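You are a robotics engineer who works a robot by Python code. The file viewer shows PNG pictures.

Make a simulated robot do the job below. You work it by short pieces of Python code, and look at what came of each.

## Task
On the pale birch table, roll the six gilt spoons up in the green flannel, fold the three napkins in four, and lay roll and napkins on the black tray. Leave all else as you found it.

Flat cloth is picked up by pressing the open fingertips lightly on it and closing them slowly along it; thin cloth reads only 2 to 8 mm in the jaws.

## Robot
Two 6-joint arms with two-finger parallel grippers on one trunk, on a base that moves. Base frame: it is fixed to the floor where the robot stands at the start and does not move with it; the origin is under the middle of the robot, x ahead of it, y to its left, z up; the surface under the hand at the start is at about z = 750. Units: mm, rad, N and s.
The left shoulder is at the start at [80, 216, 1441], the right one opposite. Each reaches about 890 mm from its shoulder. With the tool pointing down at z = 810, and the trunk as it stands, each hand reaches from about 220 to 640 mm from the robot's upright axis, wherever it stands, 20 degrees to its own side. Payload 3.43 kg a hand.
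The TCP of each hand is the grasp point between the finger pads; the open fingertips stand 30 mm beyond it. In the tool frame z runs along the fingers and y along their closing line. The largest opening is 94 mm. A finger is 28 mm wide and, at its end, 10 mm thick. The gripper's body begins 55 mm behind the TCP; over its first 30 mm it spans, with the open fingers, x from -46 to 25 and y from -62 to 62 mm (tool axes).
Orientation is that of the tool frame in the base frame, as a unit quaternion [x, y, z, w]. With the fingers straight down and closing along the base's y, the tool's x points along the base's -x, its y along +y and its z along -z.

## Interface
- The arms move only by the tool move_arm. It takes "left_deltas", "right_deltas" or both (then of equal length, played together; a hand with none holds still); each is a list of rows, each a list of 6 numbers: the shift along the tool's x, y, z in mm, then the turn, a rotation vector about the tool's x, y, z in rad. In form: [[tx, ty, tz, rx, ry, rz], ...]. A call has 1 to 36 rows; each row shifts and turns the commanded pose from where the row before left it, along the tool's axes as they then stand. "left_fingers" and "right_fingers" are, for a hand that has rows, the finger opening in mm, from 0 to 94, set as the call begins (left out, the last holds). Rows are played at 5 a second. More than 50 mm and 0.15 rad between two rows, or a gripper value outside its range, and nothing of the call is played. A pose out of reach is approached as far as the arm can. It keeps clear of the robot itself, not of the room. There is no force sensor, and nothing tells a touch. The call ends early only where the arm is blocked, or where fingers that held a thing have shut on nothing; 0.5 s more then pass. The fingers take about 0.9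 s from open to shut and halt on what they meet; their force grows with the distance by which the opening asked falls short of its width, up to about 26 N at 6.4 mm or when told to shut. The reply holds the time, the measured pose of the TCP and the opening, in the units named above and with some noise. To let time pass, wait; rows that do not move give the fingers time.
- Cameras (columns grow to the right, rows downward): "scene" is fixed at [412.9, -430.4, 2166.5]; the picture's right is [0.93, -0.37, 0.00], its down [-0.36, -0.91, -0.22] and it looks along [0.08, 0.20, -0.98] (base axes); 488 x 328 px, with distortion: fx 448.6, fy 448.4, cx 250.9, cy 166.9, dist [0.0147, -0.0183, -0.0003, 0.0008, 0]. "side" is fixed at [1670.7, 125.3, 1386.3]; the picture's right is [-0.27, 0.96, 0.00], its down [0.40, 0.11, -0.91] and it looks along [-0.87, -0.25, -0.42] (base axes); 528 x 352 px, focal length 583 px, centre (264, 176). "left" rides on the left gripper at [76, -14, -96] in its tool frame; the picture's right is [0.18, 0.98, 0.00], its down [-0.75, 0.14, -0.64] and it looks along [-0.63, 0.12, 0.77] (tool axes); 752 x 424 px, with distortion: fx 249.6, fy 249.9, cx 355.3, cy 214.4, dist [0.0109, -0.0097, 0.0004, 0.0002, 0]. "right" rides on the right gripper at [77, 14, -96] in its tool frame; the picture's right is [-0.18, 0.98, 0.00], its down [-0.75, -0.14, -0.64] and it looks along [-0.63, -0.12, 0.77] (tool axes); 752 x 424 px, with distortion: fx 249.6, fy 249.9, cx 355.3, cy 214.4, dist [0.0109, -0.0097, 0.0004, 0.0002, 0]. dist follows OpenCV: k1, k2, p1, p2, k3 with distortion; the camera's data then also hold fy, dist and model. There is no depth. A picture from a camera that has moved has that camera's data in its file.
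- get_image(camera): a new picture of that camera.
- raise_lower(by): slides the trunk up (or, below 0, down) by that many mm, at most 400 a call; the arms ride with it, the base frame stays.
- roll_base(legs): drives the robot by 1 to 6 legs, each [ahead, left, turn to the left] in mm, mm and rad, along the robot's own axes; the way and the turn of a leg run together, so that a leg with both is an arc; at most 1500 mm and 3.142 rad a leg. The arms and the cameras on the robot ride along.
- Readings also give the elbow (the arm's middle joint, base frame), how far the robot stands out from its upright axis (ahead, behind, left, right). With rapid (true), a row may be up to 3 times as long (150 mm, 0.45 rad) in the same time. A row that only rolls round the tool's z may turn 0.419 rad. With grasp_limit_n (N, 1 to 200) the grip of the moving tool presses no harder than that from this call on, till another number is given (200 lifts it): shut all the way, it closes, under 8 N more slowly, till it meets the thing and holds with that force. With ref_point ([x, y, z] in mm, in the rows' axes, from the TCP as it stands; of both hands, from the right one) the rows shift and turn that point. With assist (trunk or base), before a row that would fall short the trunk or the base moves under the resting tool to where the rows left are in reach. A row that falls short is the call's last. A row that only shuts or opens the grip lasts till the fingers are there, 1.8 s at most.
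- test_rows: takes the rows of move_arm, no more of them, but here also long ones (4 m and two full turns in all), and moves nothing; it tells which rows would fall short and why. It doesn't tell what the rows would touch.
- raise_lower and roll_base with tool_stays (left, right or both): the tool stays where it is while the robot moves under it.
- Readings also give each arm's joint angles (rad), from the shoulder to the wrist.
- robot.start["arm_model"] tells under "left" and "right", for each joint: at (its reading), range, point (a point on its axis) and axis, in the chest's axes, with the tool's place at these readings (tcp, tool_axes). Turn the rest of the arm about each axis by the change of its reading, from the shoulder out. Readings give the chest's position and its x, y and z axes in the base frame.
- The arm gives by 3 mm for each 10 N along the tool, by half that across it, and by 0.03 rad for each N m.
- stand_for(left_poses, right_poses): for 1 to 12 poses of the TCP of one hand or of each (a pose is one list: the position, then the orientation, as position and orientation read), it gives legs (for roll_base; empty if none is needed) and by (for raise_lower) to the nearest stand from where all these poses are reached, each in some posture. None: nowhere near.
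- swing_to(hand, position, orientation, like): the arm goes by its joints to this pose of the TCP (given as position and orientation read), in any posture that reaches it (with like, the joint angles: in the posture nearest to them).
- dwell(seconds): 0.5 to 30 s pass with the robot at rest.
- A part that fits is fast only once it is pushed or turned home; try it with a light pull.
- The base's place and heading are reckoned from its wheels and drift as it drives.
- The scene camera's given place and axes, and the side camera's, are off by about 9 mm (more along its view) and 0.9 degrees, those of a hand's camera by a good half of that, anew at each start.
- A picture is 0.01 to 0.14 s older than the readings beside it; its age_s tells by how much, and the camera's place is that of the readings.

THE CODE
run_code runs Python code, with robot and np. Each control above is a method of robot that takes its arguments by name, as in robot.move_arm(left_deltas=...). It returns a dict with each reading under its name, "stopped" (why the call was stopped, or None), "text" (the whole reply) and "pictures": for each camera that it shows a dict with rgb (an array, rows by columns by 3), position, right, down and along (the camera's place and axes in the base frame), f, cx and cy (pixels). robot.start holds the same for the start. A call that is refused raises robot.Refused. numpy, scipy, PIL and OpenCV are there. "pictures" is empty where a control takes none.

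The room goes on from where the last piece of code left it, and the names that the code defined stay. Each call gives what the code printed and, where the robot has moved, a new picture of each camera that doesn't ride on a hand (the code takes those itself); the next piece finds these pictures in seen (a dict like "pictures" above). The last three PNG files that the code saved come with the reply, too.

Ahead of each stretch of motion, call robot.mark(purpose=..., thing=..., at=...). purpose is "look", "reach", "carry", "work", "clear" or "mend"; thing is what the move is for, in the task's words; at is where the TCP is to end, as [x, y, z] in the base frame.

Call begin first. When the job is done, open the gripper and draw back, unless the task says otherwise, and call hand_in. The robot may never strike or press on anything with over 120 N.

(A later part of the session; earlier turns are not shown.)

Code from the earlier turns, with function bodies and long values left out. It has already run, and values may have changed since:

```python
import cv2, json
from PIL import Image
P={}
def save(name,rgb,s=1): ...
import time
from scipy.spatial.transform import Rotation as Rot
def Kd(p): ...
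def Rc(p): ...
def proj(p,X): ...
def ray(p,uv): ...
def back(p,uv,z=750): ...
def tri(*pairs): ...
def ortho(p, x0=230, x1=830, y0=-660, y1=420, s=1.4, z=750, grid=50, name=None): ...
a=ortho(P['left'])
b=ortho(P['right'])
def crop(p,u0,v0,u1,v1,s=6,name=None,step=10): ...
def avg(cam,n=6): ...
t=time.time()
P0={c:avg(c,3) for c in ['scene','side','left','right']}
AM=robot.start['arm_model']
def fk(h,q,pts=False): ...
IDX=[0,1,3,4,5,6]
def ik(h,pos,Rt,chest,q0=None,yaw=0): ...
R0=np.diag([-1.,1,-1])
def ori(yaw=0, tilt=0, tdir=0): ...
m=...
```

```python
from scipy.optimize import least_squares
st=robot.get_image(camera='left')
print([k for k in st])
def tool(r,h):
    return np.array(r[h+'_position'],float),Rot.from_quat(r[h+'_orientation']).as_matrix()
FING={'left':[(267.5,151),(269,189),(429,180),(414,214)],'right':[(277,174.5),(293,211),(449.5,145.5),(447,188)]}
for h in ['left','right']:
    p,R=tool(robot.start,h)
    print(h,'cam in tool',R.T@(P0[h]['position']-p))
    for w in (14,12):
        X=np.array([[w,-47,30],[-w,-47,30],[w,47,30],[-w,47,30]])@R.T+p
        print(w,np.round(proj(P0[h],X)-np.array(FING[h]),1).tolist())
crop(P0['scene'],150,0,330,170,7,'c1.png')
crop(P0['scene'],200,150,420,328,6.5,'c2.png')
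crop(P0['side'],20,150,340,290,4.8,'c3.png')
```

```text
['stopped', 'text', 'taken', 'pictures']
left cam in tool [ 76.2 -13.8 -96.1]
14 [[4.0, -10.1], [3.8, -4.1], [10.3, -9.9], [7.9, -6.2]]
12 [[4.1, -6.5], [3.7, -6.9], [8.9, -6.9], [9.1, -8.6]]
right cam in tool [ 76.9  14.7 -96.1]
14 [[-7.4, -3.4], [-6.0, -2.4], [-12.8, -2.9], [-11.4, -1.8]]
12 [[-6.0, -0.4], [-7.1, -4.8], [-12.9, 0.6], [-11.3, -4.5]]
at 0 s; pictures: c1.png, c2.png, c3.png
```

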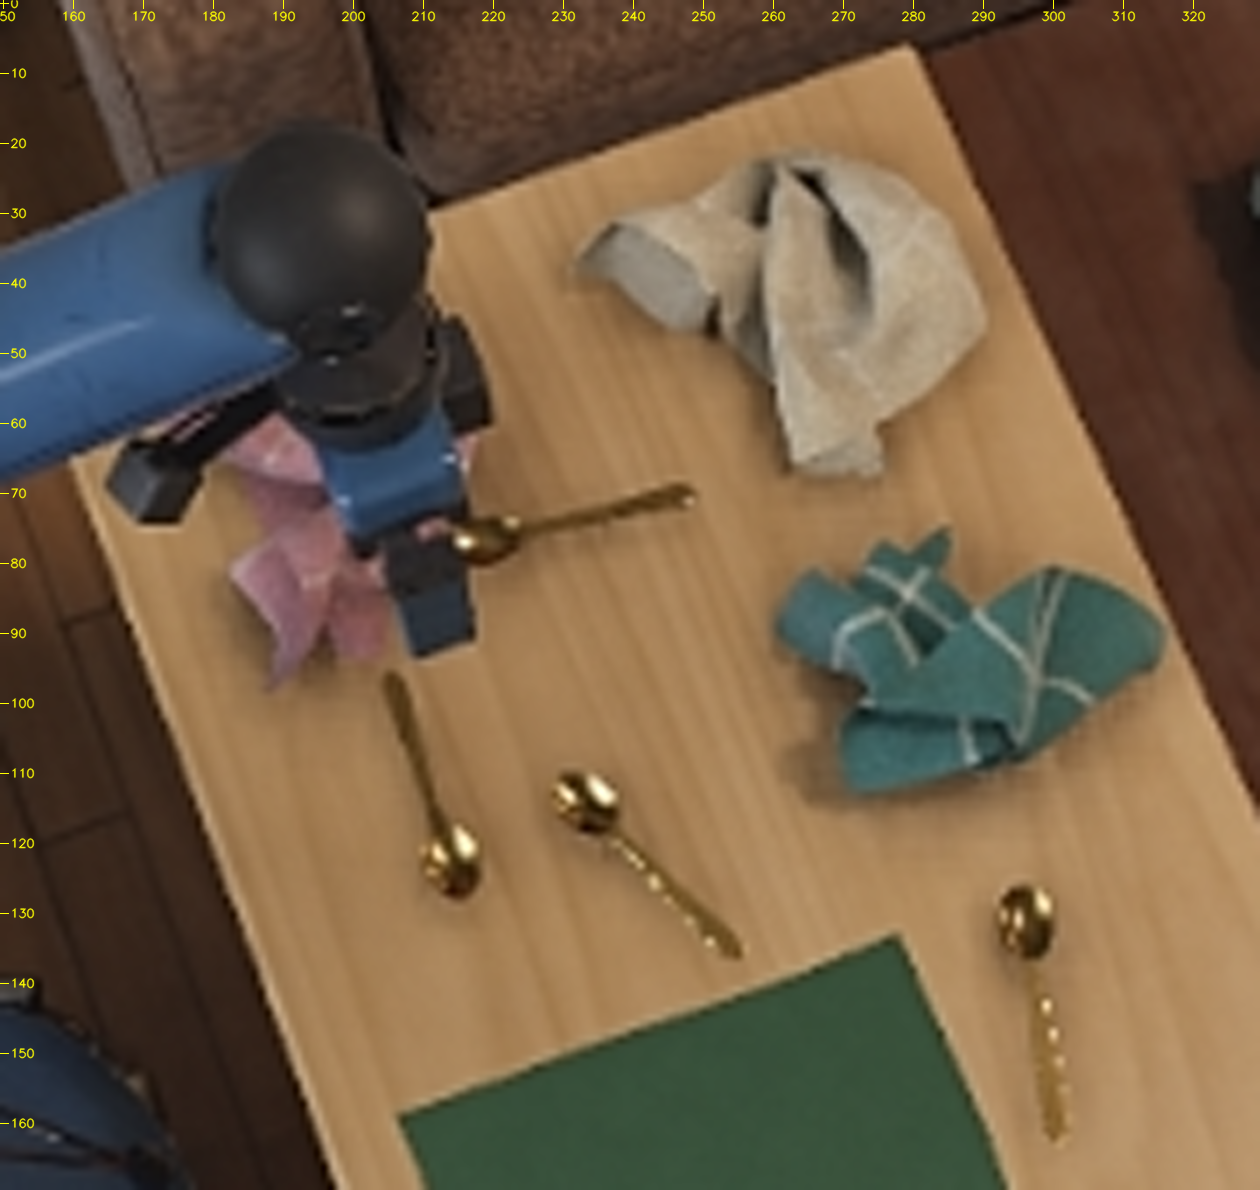

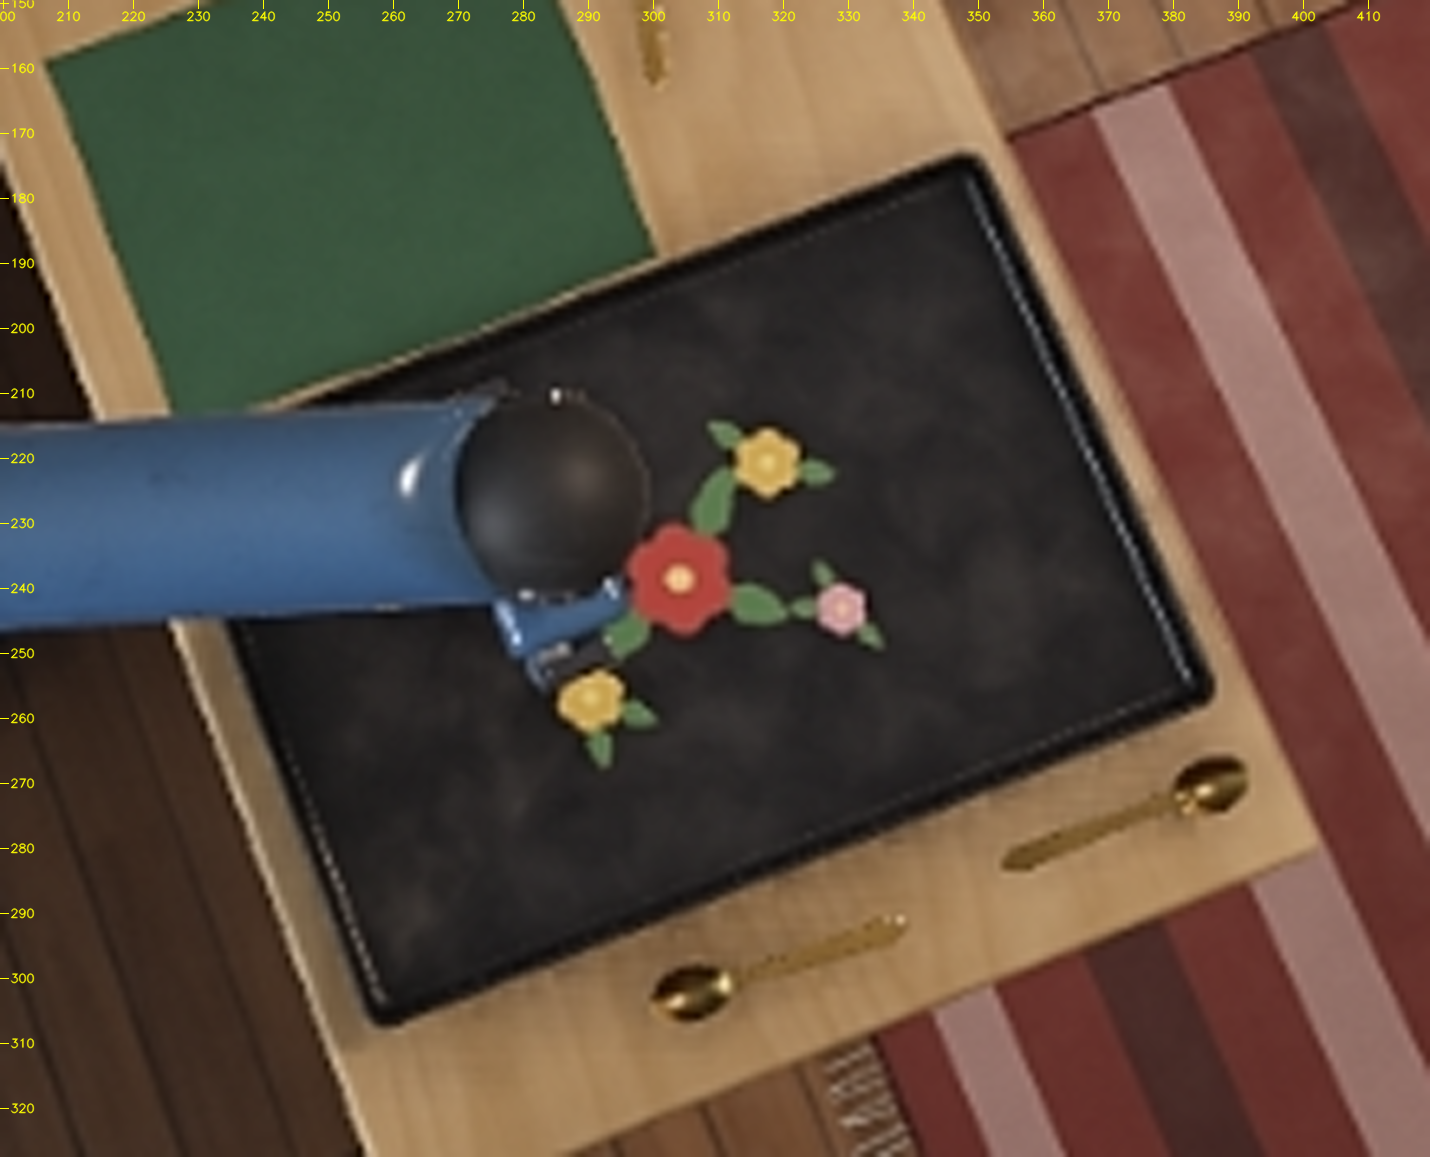

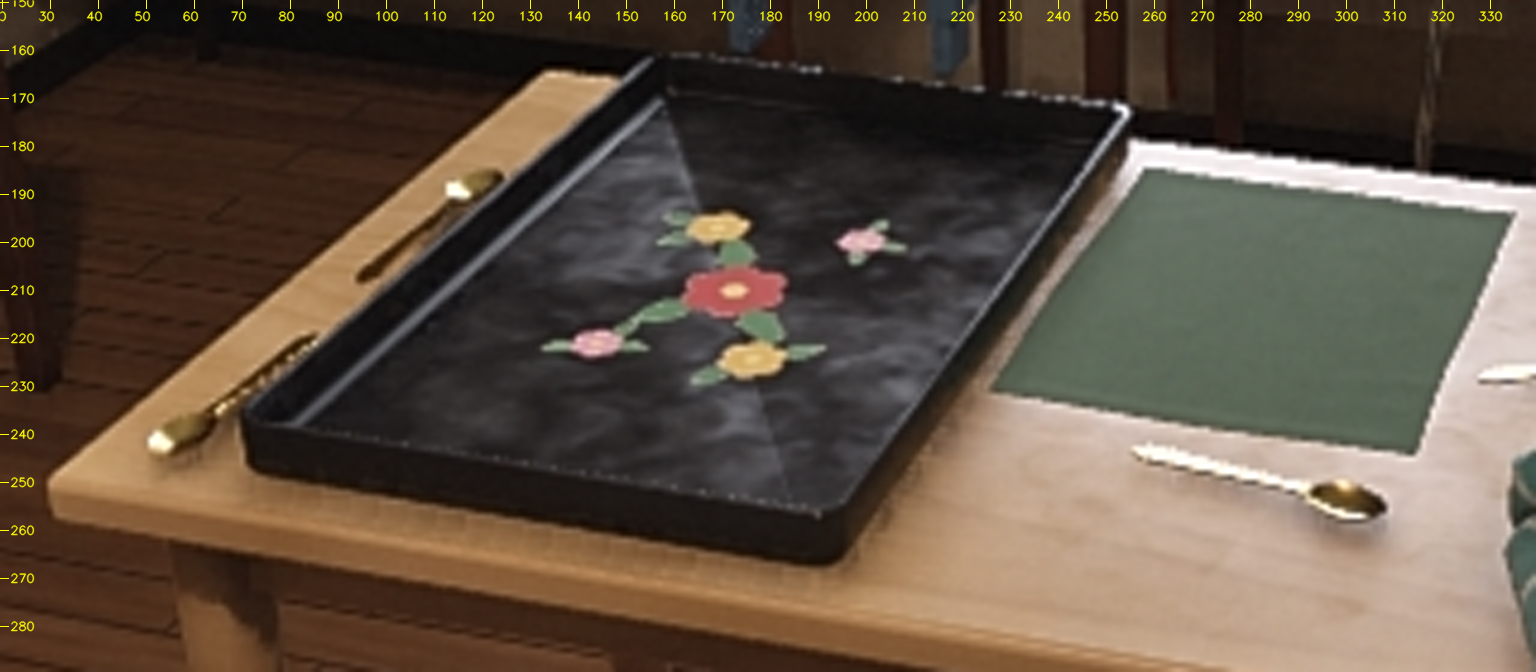

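```python
OBS={'scene':dict(fNL=(206.3,158.8),fFL=(278.2,132.7),fFR=(301,189),tFL=(279.3,5.4),tFR=(403,280.3),red=(304,238.6),yF=(317.6,220.6),pF=(329,243.2),yN=(290.3,256.8),
 t1=(205.2,95.3),t2=(255.3,136.7),t3=(249,70),t4=(300.3,162.8),t5=(339.3,291.7),t6=(353.3,282.5),b1=(213.8,122.6),b2=(233.2,114.2),b3=(218.8,76.5),b4=(295.9,131.3),b5=(306,302.2),b6=(385.8,270.2)),
 'side':dict(fNR=(258,184.5),fNL=(335.4,193.8),fFL=(314.7,244.4),fFR=(225.7,231),tNR=(133.5,164.2),tFR=(29.5,250),tNL=(518.7,210),red=(172.5,210.2),yF=(176.2,224.3),pF=(143.8,221),yN=(169,196.8),pN=(199,199.8),
 t1=(421,217.3),t2=(327.2,228.4),t3=(434,259.3),t4=(255,243.5),t5=(94,208),b1=(374.3,208.2),b2=(374,222.3),b3=(439.7,231.3),b4=(300,253.3)),
 'left':dict(fFL=(213.5,178.2),tNL=(604,19),t1=(376.8,83.5),t2=(215.7,135.3),t3=(369.5,200.3),t4=(135,182.5),b1=(285,59.5),b2=(288.3,121.3),b3=(394.8,142.5)),
 'right':dict(fFL=(661,184),red=(339.5,194.2),yF=(378.5,229.3),pF=(319.8,240.5),yN=(289.5,149.2),pN=(367,129.3),t5=(205.3,236.8),t2=(717,118),b4=(622.5,227))}
def corr(p,c):
    # c: shift (camera axes, mm) and turn (camera axes, rad)
    q=dict(p);R=Rc(p)
    U,_,Vt=np.linalg.svd(R);R=U@Vt
    q['position']=p['position']+c[:3]@R
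    R2=Rot.from_rotvec(c[3:]).as_matrix()@R
    q['right'],q['down'],q['along']=R2
    return q
names=sorted({k for o in OBS.values() for k in o});cams=['scene','side','left','right']
X0=[]
for n in names:
    c=[c for c in cams if n in OBS[c]][-1];X0.append(back(P0[c],OBS[c][n])[:2])
def zof(n,v):
    return v[0]+{'f':1.5,'b':v[1]}.get(n[0],0) if n[0] in 'fb' else (v[0] if n[:2] in('tF','tN') else (v[0]+1.5 if n[0]=='t' else v[0]+v[2]))
def res(x):
    C=x[:24].reshape(4,6);v=x[24:29];XY=x[29:].reshape(-1,2);r=[]
    for i,c in enumerate(cams):
        q=corr(P0[c],C[i])
        for n,uv in OBS[c].items():
            r+=list((proj(q,np.r_[XY[names.index(n)],zof(n,v)])-uv)/(.5 if i<2 else .9))
        s=1 if i<2 else .55
        r+=list(C[i,:3]/(7*s))+list(C[i,3:]/(.011*s))
        if i>=2:
            p,R=tool(robot.start,c);w=v[3];zt=v[4]
            X=np.array([[w,-47,zt],[-w,-47,zt],[w,47,zt],[-w,47,zt]])@R.T+p
            r+=list(((proj(q,X)-FING[c])/.9).ravel())
    r+=[(v[0]-750)/10,(v[1]-8)/3,(v[2]-3)/3,(v[3]-13.5)/1,(v[4]-30)/.4]
    return np.array(r)
s=least_squares(res,np.r_[np.zeros(24),750,8,3,13.5,30,np.ravel(X0)],loss='soft_l1')
CC={c:s.x[6*i:6*i+6] for i,c in enumerate(cams)}
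for c in cams: print(c,np.round(CC[c][:3],1),np.round(np.degrees(CC[c][3:]),2))
print(np.round(s.x[24:29],1),np.sqrt(np.mean(s.fun**2)),np.round(np.sqrt(np.diag(np.linalg.inv(s.jac.T@s.jac)))[24:29],1))
PT={n:s.x[29:].reshape(-1,2)[i] for i,n in enumerate(names)}
for n in names: print(n,np.round(PT[n],1))
```

```text
scene [-0.2  1.  17.3] [-0.31  0.87  0.07]
side [ 8.  -3.1 -6.3] [-0.02 -0.09 -0.11]
left [ 3.8 -3.9 -5.1] [ 0.1  -0.14  0.44]
right [-5.6 -1.6  4.2] [-0.2  -0.14  0.1 ]
[745.4   8.7   5.7  13.2  30. ] 0.527542813579582 [1.5 0.7 0.9 0.3 0.4]
b1 [451.1  57. ]
b2 [519.   62.3]
b3 [520.2 203.3]
b4 [687.3 -68.2]
b5 [ 512.8 -569.5]
b6 [ 772.4 -570.2]
fFL [632.7 -48.5]
fFR [ 631.4 -246.8]
fNL [385.9 -45.4]
fNR [ 387.5 -243.9]
pF [ 646. -435.]
pN [ 514.8 -354.1]
red [ 580.4 -394.4]
t1 [456.1 162.3]
t2 [560.7 -34.8]
t3 [625.3 193.4]
t4 [ 663.3 -169.4]
t5 [ 616.9 -578.4]
t6 [ 668.1 -568.7]
tFL [810.4 380. ]
tFR [ 810.4 -614.9]
tNL [350.9 380.4]
tNR [ 352.9 -611.6]
yF [ 640.4 -358.8]
yN [ 520.3 -430.1]
at 0 s; pictures: none, as the robot has not moved
```

```python
LOG=[]
def brief(r):
    s='t=%.1f stop=%s'%(r['time_s'],r['stopped'])
    for h in ['left','right']:
        p,R=tool(r,h)
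        s+=' | %s %s gap %.1f'%(h[0],np.round(p,1).tolist(),r[h+'_finger_gap'])
        if h in CMD: s+=' err %s %.3f'%(np.round(p-CMD[h][0],1).tolist(),Rot.from_matrix(R@CMD[h][1].T).magnitude())
    print(s)
CMD={}
def sync(r,hs=('left','right')):
    for h in hs: CMD[h]=tool(r,h)
VIEWS=[]
def look(cam,n=2):
    p=avg(cam,n);p['cam']=cam;p['raw']={k:p[k].copy() for k in ['position','right','down','along']}
    p['base']=BASE_ID
    VIEWS.append(p)
    return corr(p,CC[cam])
BASE_ID=0
for c in cams:
    p=dict(P0[c]);p['cam']=c;p['base']=0;p['raw']={k:p[k].copy() for k in ['position','right','down','along']};VIEWS.append(p)
robot.mark(purpose='reach',thing='gilt spoons',at=[655,-468,884])
r=robot.roll_base(legs=[[150,-110,0]]);print(r['text'])
BASE_ID=1
L1=look('left');R1=look('right')
r=robot.raise_lower(by=-100,tool_stays='right');print(r['text'])
sync(r);LAST=r
L2=look('left');R2=look('right')
save('a.png',L2['rgb'],2);save('b.png',R2['rgb'],2)
```

```text
time_s: 2.6
left_position: [622.8, 28.0, 975.9]
left_orientation: [-0.002, 1.0, 0.0, -0.001]
left_finger_gap: 94.0
left_joint angles: [-0.199, 0.162, 0.0, 1.815, 0.0, -1.977, 0.199]
left_elbow: [322.0, 88.0, 1090.0]
right_position: [655.0, -466.1, 883.3]
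right_orientation: [-0.002, 1.0, 0.0, 0.0]
right_finger_gap: 94.0
right_joint angles: [0.325, 0.258, 0.0, 1.395, 0.0, -1.651, -0.325]
right_elbow: [351.0, -365.0, 1100.0]
trunk travel left (down, up): [-773.0, 67.0]
robot x, y, heading: [149.9, -111.4, 0.003]
stands out: [550.0, 400.0, 380.0, 420.0]
chest position: [149.9, -109.6, 1441.0]
chest axes: [[1.0, 0.0028, -0.0006], [-0.0028, 1.0, 0.0004], [0.0006, -0.0004, 1.0]]
time_s: 4.6
left_position: [622.7, 28.6, 876.5]
left_orientation: [-0.002, 1.0, 0.0, 0.0]
left_finger_gap: 94.0
left_joint angles: [-0.199, 0.164, 0.0, 1.815, 0.0, -1.981, 0.199]
left_elbow: [322.0, 88.0, 989.0]
right_position: [654.4, -465.6, 884.7]
right_orientation: [-0.002, 1.0, 0.0, 0.0]
right_finger_gap: 94.0
right_joint angles: [0.325, 0.291, 0.0, 1.667, 0.0, -1.958, -0.325]
right_elbow: [362.0, -368.0, 1004.0]
trunk travel left (down, up): [-673.0, 167.0]
robot x, y, heading: [149.8, -111.3, 0.003]
stands out: [550.0, 400.0, 380.0, 420.0]
chest position: [149.2, -109.0, 1340.6]
chest axes: [[1.0, 0.0029, -0.0002], [-0.0029, 1.0, 0.0], [0.0002, 0.0, 1.0]]
at 5 s; pictures: scene, side, a.png, b.png
```

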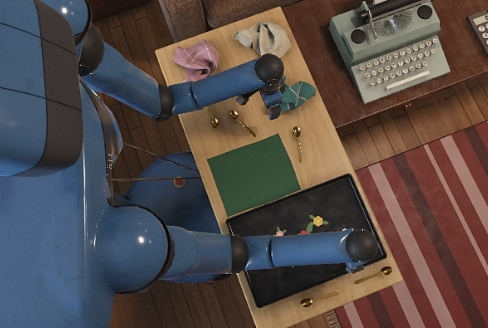

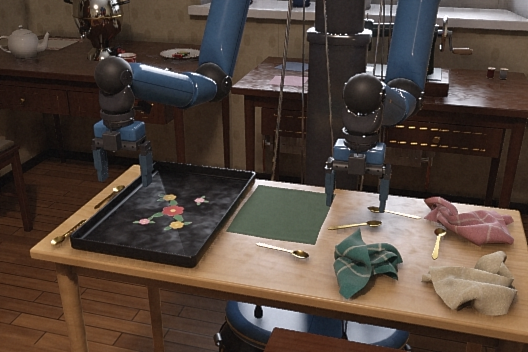

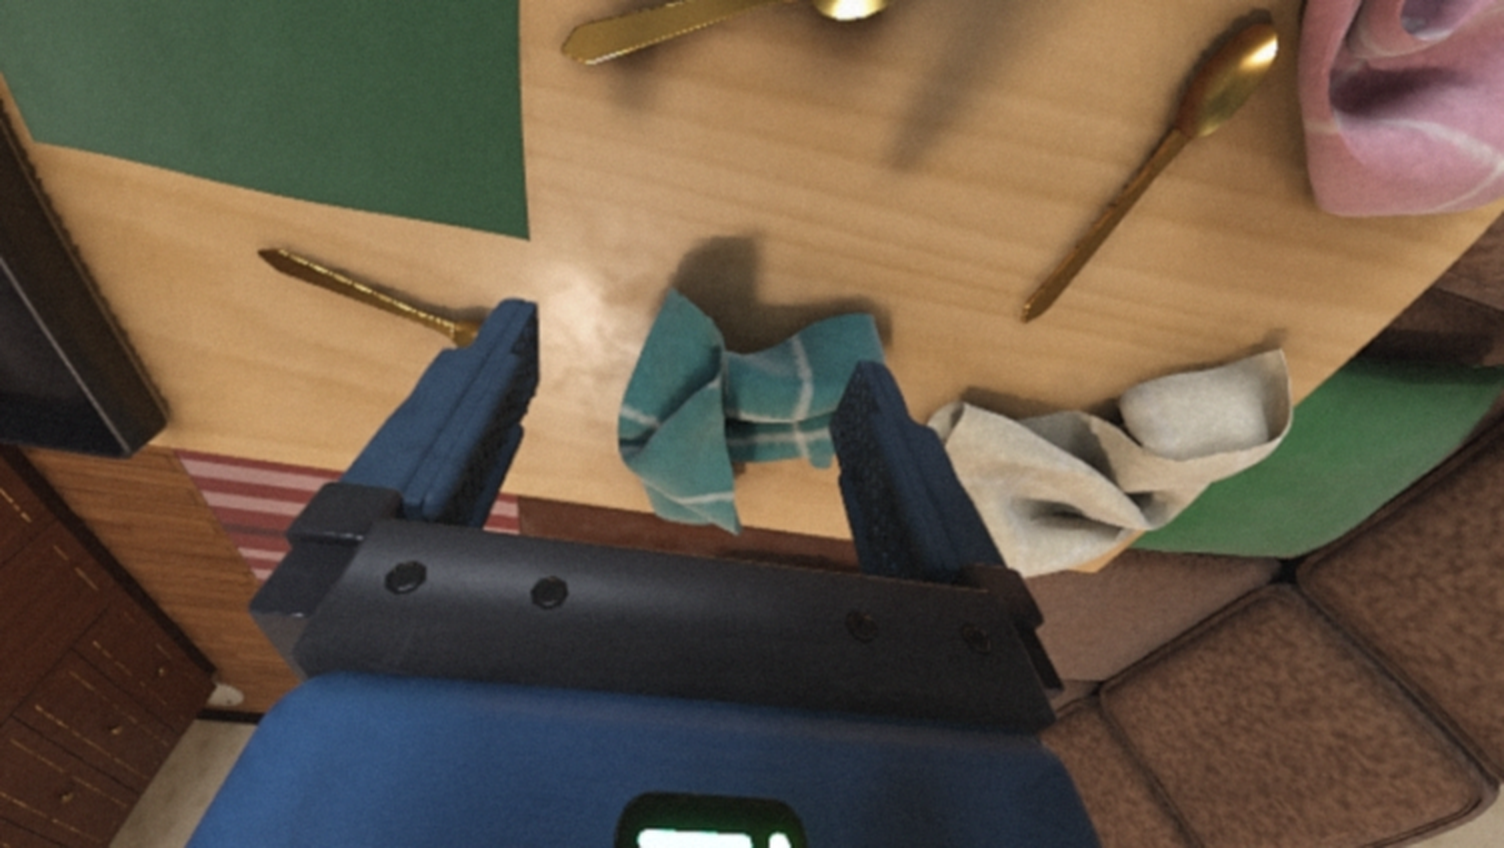

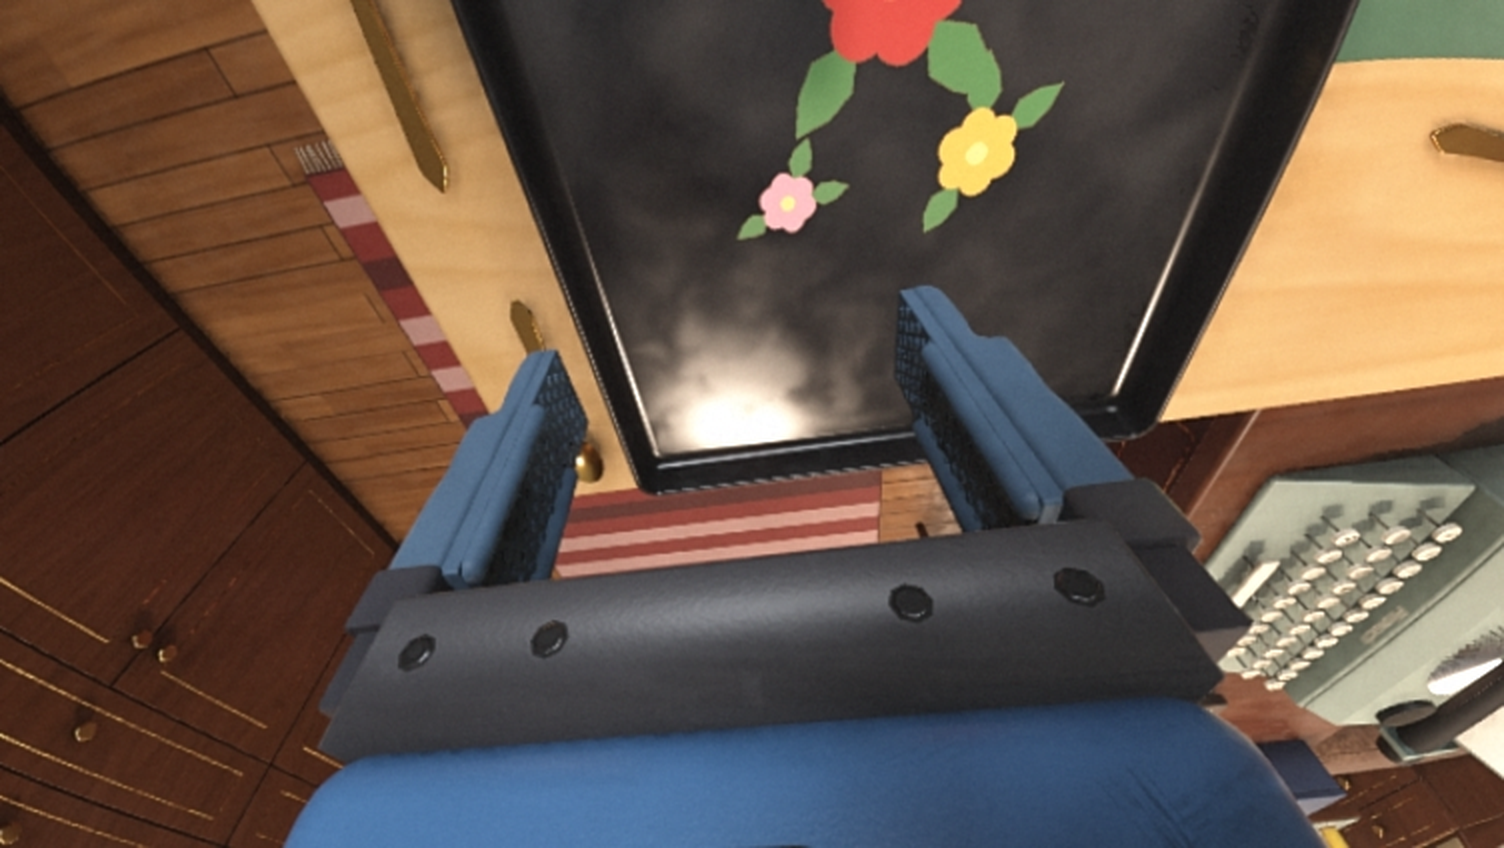

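```python
from scipy.interpolate import CubicSpline, PchipInterpolator
from scipy.spatial.transform import Slerp
def path(h,wps,start=None,ease=True):
    """wps: list of (pos,R or None,nrows); smooth curve through them; returns list of poses"""
    p0,Rr=start or CMD[h]
    ps=[np.array(p0,float)];Rs=[Rr];ts=[0]
    for p,R,n in wps:
        ps.append(ps[-1] if p is None else np.array(p,float));Rs.append(Rs[-1] if R is None else R);ts.append(ts[-1]+n)
    ps=np.array(ps);T=ts[-1]
    tt=np.array(ts,float);pp=ps;uu=np.arange(len(ts),dtype=float)
    ang=np.r_[0,np.cumsum([Rot.from_matrix(Rs[i].T@Rs[i+1]).magnitude()+1e-7 for i in range(len(Rs)-1)])]
    aa=ang
    if ease:
        tt=np.r_[-1,tt,T+1];pp=np.vstack([ps[0],ps,ps[-1]]);aa=np.r_[ang[0],ang,ang[-1]]
    f=PchipInterpolator(tt,pp);g=PchipInterpolator(tt,aa);sl=Slerp(ang,Rot.from_matrix(np.array(Rs)))
    return [(f(k),sl(np.clip(g(k),ang[0],ang[-1])).as_matrix()) for k in range(1,T+1)]
def rows_of(h,poses):
    p,R=CMD[h];out=[]
    for q,S in poses:
        out.append([float(x) for x in np.r_[R.T@(q-p),Rot.from_matrix(R.T@S).as_rotvec()]]);p,R=q,S
    return out
def check(h,poses,chest=None,verbose=True):
    q=np.array(LAST[h+'_joint angles']);ch=np.array(LAST['chest position'] if chest is None else chest);worst=0;mm=9;dq=0;ez=1e4
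    for p,R in poses:
        q2,e,m,el=ik(h,p,R,ch,q,LAST['robot x, y, heading'][2]);dq=max(dq,np.abs(q2-q).max());q=q2;worst=max(worst,e);mm=min(mm,m);ez=min(ez,el[2])
    rw=np.array(rows_of(h,poses))
    if verbose: print(h,'rows',len(rw),'max step %.0f turn %.3f'%(np.linalg.norm(rw[:,:3],axis=1).max(),np.linalg.norm(rw[:,3:],axis=1).max()),'ik err %.1f margin %.2f dq %.2f elbow z %.0f'%(worst,mm,dq,ez),np.round(q[IDX],2))
    return worst
def go(left=None,right=None,lf=None,rf=None,dry=False,force=False,**kw):
    global LAST
    PP={}
    for h,w in (('left',left),('right',right)):
        if w is not None: PP[h]=path(h,w) if len(w[0])==3 else list(w)
    if lf is not None and 'left' not in PP: PP['left']=[CMD['left']]
    if rf is not None and 'right' not in PP: PP['right']=[CMD['right']]
    n=max(len(v) for v in PP.values());a={}
    for h in PP:
        PP[h]=PP[h]+[PP[h][-1]]*(n-len(PP[h]))
        e=check(h,PP[h],verbose=dry or n>3)
        if e>3 and not dry and not force: raise Exception('out of reach '+h)
        a[h+'_deltas']=rows_of(h,PP[h])
    if dry:
        print(robot.test_rows(**a)['text']);return
    if lf is not None: a['left_fingers']=lf
    if rf is not None: a['right_fingers']=rf
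    r=robot.move_arm(**a,**kw)
    for h in PP: CMD[h]=PP[h][-1]
    LAST=r;brief(r)
    if r['stopped']: print(r['text'])
    return r
def pair(a,b,z,box,s=3,name='a.png'):
    A=ortho(a,*box,s=s,z=z,grid=0);B=ortho(b,*box,s=s,z=z,grid=0)
    Image.fromarray(np.hstack([A,B,(A//2+B//2)])).save(name)
def shift(a,b,z,c,w=14,s=4):
    box=(c[0]-w,c[0]+w,c[1]-w,c[1]+w);big=(c[0]-w-8,c[0]+w+8,c[1]-w-8,c[1]+w+8)
    A=ortho(a,*box,s=s,z=z,grid=0).astype(np.float32);B=ortho(b,*big,s=s,z=z,grid=0).astype(np.float32)
    m=cv2.matchTemplate(B,A,cv2.TM_CCOEFF_NORMED);i,j=np.unravel_index(m.argmax(),m.shape)
    return -(i/s-8),-(j/s-8),round(float(m.max()),2)
L0=corr(P0['left'],CC['left']);R0v=corr(P0['right'],CC['right'])
for z in (742,745,748,751):
    print(z,'L1-L2',[shift(L1,L2,z+1.5,PT[k]) for k in ['fFL','t2','t3','t4']],'R0-R2',[shift(R0v,R2,z+dz,PT[k]) for k,dz in [('yF',5.7),('pF',5.7),('t5',1.5)]])
    print('   L0-L2',[shift(L0,L2,z+1.5,PT[k]) for k in ['fFL','t2','t3','t4']])
ortho(L2,480,830,-280,380,s=2.2,z=746.5,name='a.png')
ortho(R2,540,830,-640,-120,s=2.6,z=746.5,name='b.png')
```

```text
742 L1-L2 [(np.float64(1.75), np.float64(0.25), 0.99), (np.float64(1.25), np.float64(-0.0), 0.97), (np.float64(1.5), np.float64(1.0), 0.96), (np.float64(2.25), np.float64(-1.25), 0.98)] R0-R2 [(np.float64(8.0), np.float64(4.0), 0.1), (np.float64(-3.25), np.float64(0.75), 0.96), (np.float64(-4.75), np.float64(1.5), 0.91)]
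   L0-L2 [(np.float64(1.0), np.float64(1.5), 0.34), (np.float64(3.0), np.float64(-1.0), 0.64), (np.float64(-0.25), np.float64(2.5), 0.96), (np.float64(-0.5), np.float64(-0.25), 0.96)]
745 L1-L2 [(np.float64(1.5), np.float64(0.5), 0.99), (np.float64(1.25), np.float64(-0.0), 0.97), (np.float64(1.25), np.float64(0.25), 0.96), (np.float64(1.75), np.float64(-0.25), 0.98)] R0-R2 [(np.float64(8.0), np.float64(5.0), 0.07), (np.float64(-1.25), np.float64(-0.5), 0.96), (np.float64(-2.75), np.float64(-0.25), 0.92)]
   L0-L2 [(np.float64(1.75), np.float64(0.75), 0.32), (np.float64(3.0), np.float64(-0.75), 0.73), (np.float64(0.75), np.float64(0.75), 0.97), (np.float64(0.5), np.float64(-0.5), 0.97)]
748 L1-L2 [(np.float64(1.0), np.float64(0.75), 0.99), (np.float64(1.25), np.float64(0.25), 0.97), (np.float64(0.75), np.float64(-0.5), 0.96), (np.float64(1.25), np.float64(0.5), 0.99)] R0-R2 [(np.float64(-4.75), np.float64(-8.0), 0.18), (np.float64(0.75), np.float64(-2.0), 0.97), (np.float64(-0.75), np.float64(-1.75), 0.92)]
   L0-L2 [(np.float64(2.75), np.float64(-0.0), 0.31), (np.float64(3.0), np.float64(-1.25), 0.84), (np.float64(1.75), np.float64(-0.75), 0.96), (np.float64(1.5), np.float64(-0.75), 0.98)]
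751 L1-L2 [(np.float64(0.5), np.float64(1.0), 0.99), (np.float64(1.0), np.float64(0.75), 0.96), (np.float64(0.5), np.float64(-1.25), 0.96), (np.float64(0.5), np.float64(1.25), 0.99)] R0-R2 [(np.float64(-5.0), np.float64(-8.0), 0.21), (np.float64(2.75), np.float64(-3.5), 0.98), (np.float64(1.0), np.float64(-3.25), 0.91)]
   L0-L2 [(np.float64(3.75), np.float64(-1.0), 0.29), (np.float64(3.25), np.float64(-1.75), 0.93), (np.float64(2.75), np.float64(-2.5), 0.96), (np.float64(2.25), np.float64(-1.0), 0.98)]
at 5 s; pictures: a.png, b.png
```

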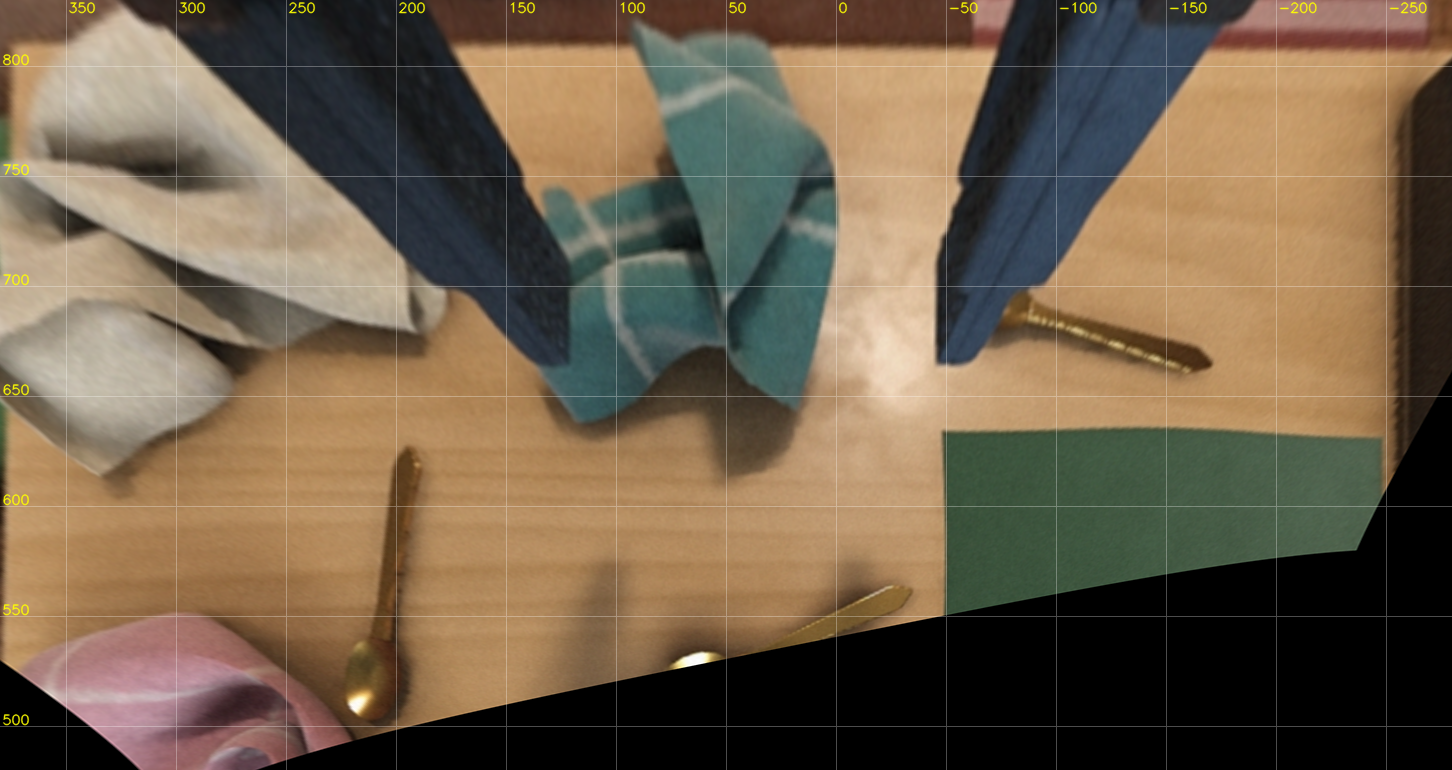

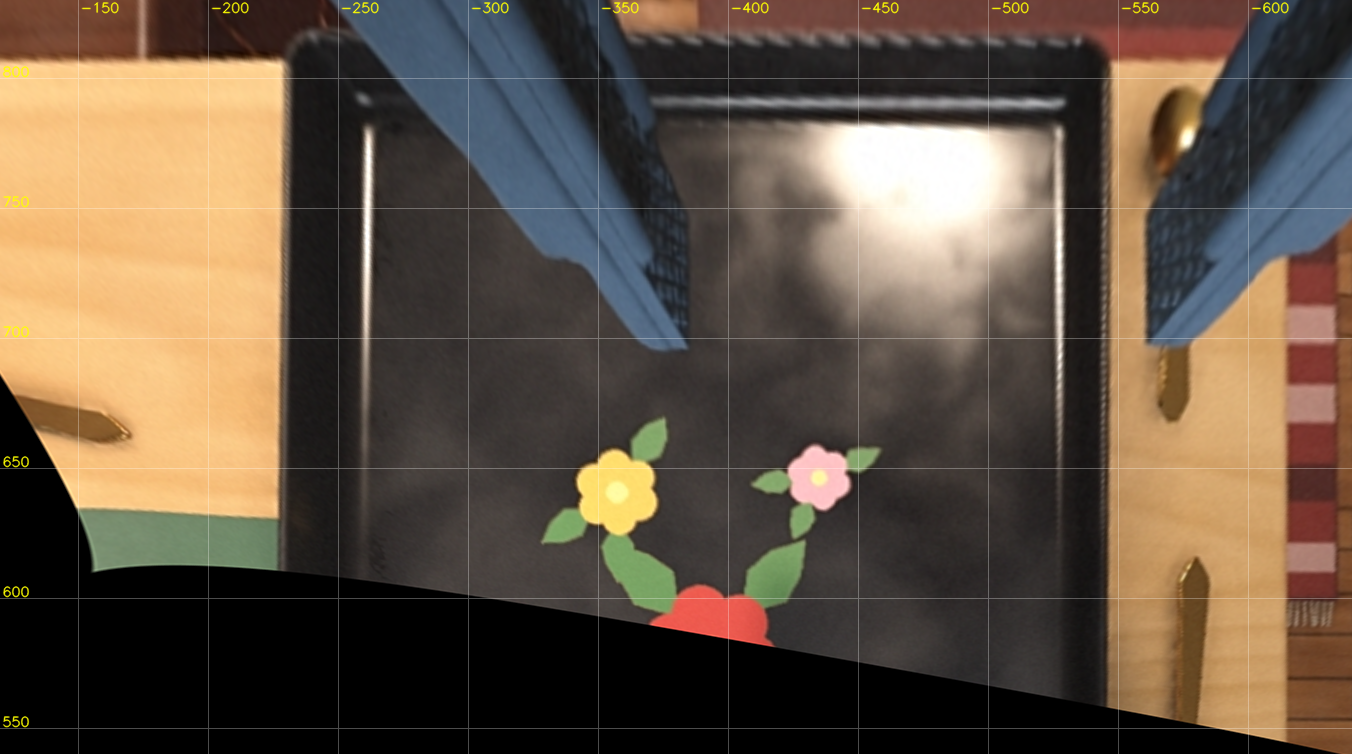

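```python
ZT=745.5
def gp(b,t,d=37):
    b=np.array(b,float);u=np.array(t)-b;u/=np.linalg.norm(u);return b+d*u,np.degrees(np.arctan2(u[1],u[0]))
g2,a2=gp(PT['b2']+[1,0],PT['t2']+[1.5,0]);g6,a6=gp([772,-570.5],[668,-571])
print(g2,a2,g6,a6)
robot.mark(purpose='reach',thing='gilt spoons',at=[*g2,812])
go(left=[([*g2,812],ori(a2),8)],right=[([715,-548,850],ori(0),5),([*g6,815],ori(0),3)],lf=32,rf=28)
L=look('left');Rv=look('right')
save('a.png',L['rgb'],2);save('b.png',Rv['rgb'],2)
def osp(v,c,z,name=None,w=75,s=5):
    return ortho(v,c[0]-w,c[0]+w,c[1]-w,c[1]+w,s=s,z=z,grid=10,name=name)
Image.fromarray(np.hstack([osp(L,g2,ZT+6),osp(Rv,g6,ZT+6)])).save('c.png')
```

```text
[534.73557235  28.34143122] -66.50441585990488 [ 735.0004276  -570.67788256] -179.72454164386477
left rows 8 max step 20 turn 0.214 ik err 0.2 margin 0.03 dq 0.20 elbow z 976 [-0.25 -0.1   1.92 -0.   -1.81 -0.91]
right rows 8 max step 28 turn 0.001 ik err 0.1 margin 0.06 dq 0.13 elbow z 1007 [ 0.46  0.64  0.88 -0.   -1.52 -0.45]
Traceback (most recent call last):
  File "code8", line 7, in <module>
    go(left=[([*g2,812],ori(a2),8)],right=[([715,-548,850],ori(0),5),([*g6,815],ori(0),3)],lf=32,rf=28)
    ~~^^^^^^^^^^^^^^^^^^^^^^^^^^^^^^^^^^^^^^^^^^^^^^^^^^^^^^^^^^^^^^^^^^^^^^^^^^^^^^^^^^^^^^^^^^^^^^^^^
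  File "code7", line 46, in go
    r=robot.move_arm(**a,**kw)
Refused: row 3 steps farther than a row can; nothing moved
at 5 s; pictures: scene, side
```

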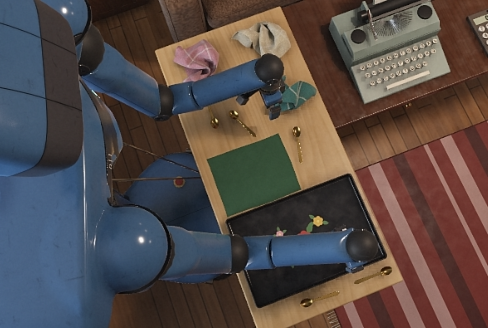

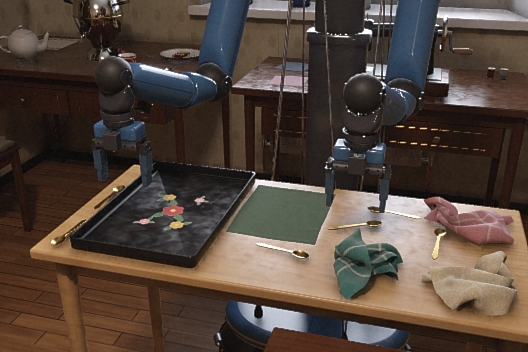

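```python
def curve(h,wps,start=None,ease=True):
    p0,Rr=start or CMD[h]
    ps=[np.array(p0,float)];Rs=[Rr];ts=[0]
    for p,R,n in wps:
        ps.append(ps[-1] if p is None else np.array(p,float));Rs.append(Rs[-1] if R is None else R);ts.append(ts[-1]+n)
    ps=np.array(ps);T=ts[-1];tt=np.array(ts,float);pp=ps
    ang=np.r_[0,np.cumsum([Rot.from_matrix(Rs[i].T@Rs[i+1]).magnitude()+1e-7 for i in range(len(Rs)-1)])];aa=ang
    if ease:
        tt=np.r_[-1,tt,T+1];pp=np.vstack([ps[0],ps,ps[-1]]);aa=np.r_[ang[0],ang,ang[-1]]
    f=PchipInterpolator(tt,pp);g=PchipInterpolator(tt,aa);sl=Slerp(ang,Rot.from_matrix(np.array(Rs)))
    def F(t):
        t=np.clip(t,0,T);return f(t),sl(np.clip(g(t),ang[0],ang[-1]))
    return F,T
def plan(W,vmax=46,wmax=.143,tip=0):
    # tip>0: the waypoints are those of the point that far beyond the TCP
    C={}
    for h,w in W.items():
        p,R=CMD[h];C[h]=curve(h,w,start=(p+R[:,2]*tip,R))
    T=max(c[1] for c in C.values());t=np.linspace(0,T,int(T*20)+1);dt=np.diff(t)
    for F,_ in C.values():
        p,R=F(t);p=p-R.as_matrix()[:,:,2]*tip
        dt=np.maximum(dt,np.maximum(np.linalg.norm(np.diff(p,axis=0),axis=1)/vmax,(R[:-1].inv()*R[1:]).magnitude()/wmax))
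    s=np.r_[0,np.cumsum(dt)];n=int(np.ceil(s[-1]-1e-6));tk=np.interp(np.arange(1,n+1)*s[-1]/n,s,t)
    out={}
    for h,(F,_) in C.items():
        p,R=F(tk);R=R.as_matrix();out[h]=list(zip(p-R[:,:,2]*tip,R))
    return out
def go(left=None,right=None,lf=None,rf=None,dry=False,force=False,tip=0,vmax=46,**kw):
    global LAST
    W={h:w for h,w in (('left',left),('right',right)) if w is not None}
    if lf is not None and 'left' not in W: W['left']=[(None,None,1)]
    if rf is not None and 'right' not in W: W['right']=[(None,None,1)]
    PP=plan(W,tip=tip,vmax=vmax);a={}
    for h in PP:
        e=check(h,PP[h],verbose=dry or len(PP[h])>3)
        if e>3 and not dry and not force: raise Exception('out of reach '+h)
        a[h+'_deltas']=rows_of(h,PP[h])
    n=len(PP[h])
    if dry:
        print(n,robot.test_rows(**{k:v[:36] for k,v in a.items()})['text'][:700]);return PP
    for i in range(0,n,36):
        b={k:v[i:i+36] for k,v in a.items()}
        if lf is not None and i==0: b['left_fingers']=lf
        if rf is not None and i==0: b['right_fingers']=rf
        r=robot.move_arm(**b,**kw)
        for h in PP: CMD[h]=PP[h][min(i+36,n)-1]
        LAST=r;brief(r)
        if r['stopped']:
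            print(r['text']);sync(r,list(PP));raise Exception('stopped')
    return r
def osp(v,c,z,name=None,w=75,s=5):
    return ortho(v,c[0]-w,c[0]+w,c[1]-w,c[1]+w,s=s,z=z,grid=10,name=name)
robot.mark(purpose='reach',thing='gilt spoons',at=[*g2,812])
go(left=[([*g2,812],ori(a2),8)],right=[([715,-548,850],ori(0),5),([*g6,815],ori(0),3)],lf=32,rf=28)
L=look('left');Rv=look('right')
save('a.png',L['rgb'],2);save('b.png',Rv['rgb'],2)
Image.fromarray(np.hstack([osp(L,g2,ZT+6),osp(Rv,g6,ZT+6)])).save('c.png')
```

```text
left rows 10 max step 13 turn 0.138 ik err 0.2 margin 0.03 dq 0.13 elbow z 976 [-0.25 -0.1   1.92 -0.   -1.81 -0.91]
right rows 10 max step 21 turn 0.001 ik err 0.1 margin 0.06 dq 0.12 elbow z 1007 [ 0.46  0.64  0.88 -0.   -1.52 -0.45]
t=7.1 stop=None | l [534.2, 28.2, 812.0] gap 32.2 err [-0.5, -0.1, 0.0] 0.005 | r [735.1, -570.7, 814.4] gap 28.0 err [0.1, -0.0, -0.6] 0.006
at 7 s; pictures: scene, side, a.png, b.png, c.png
```

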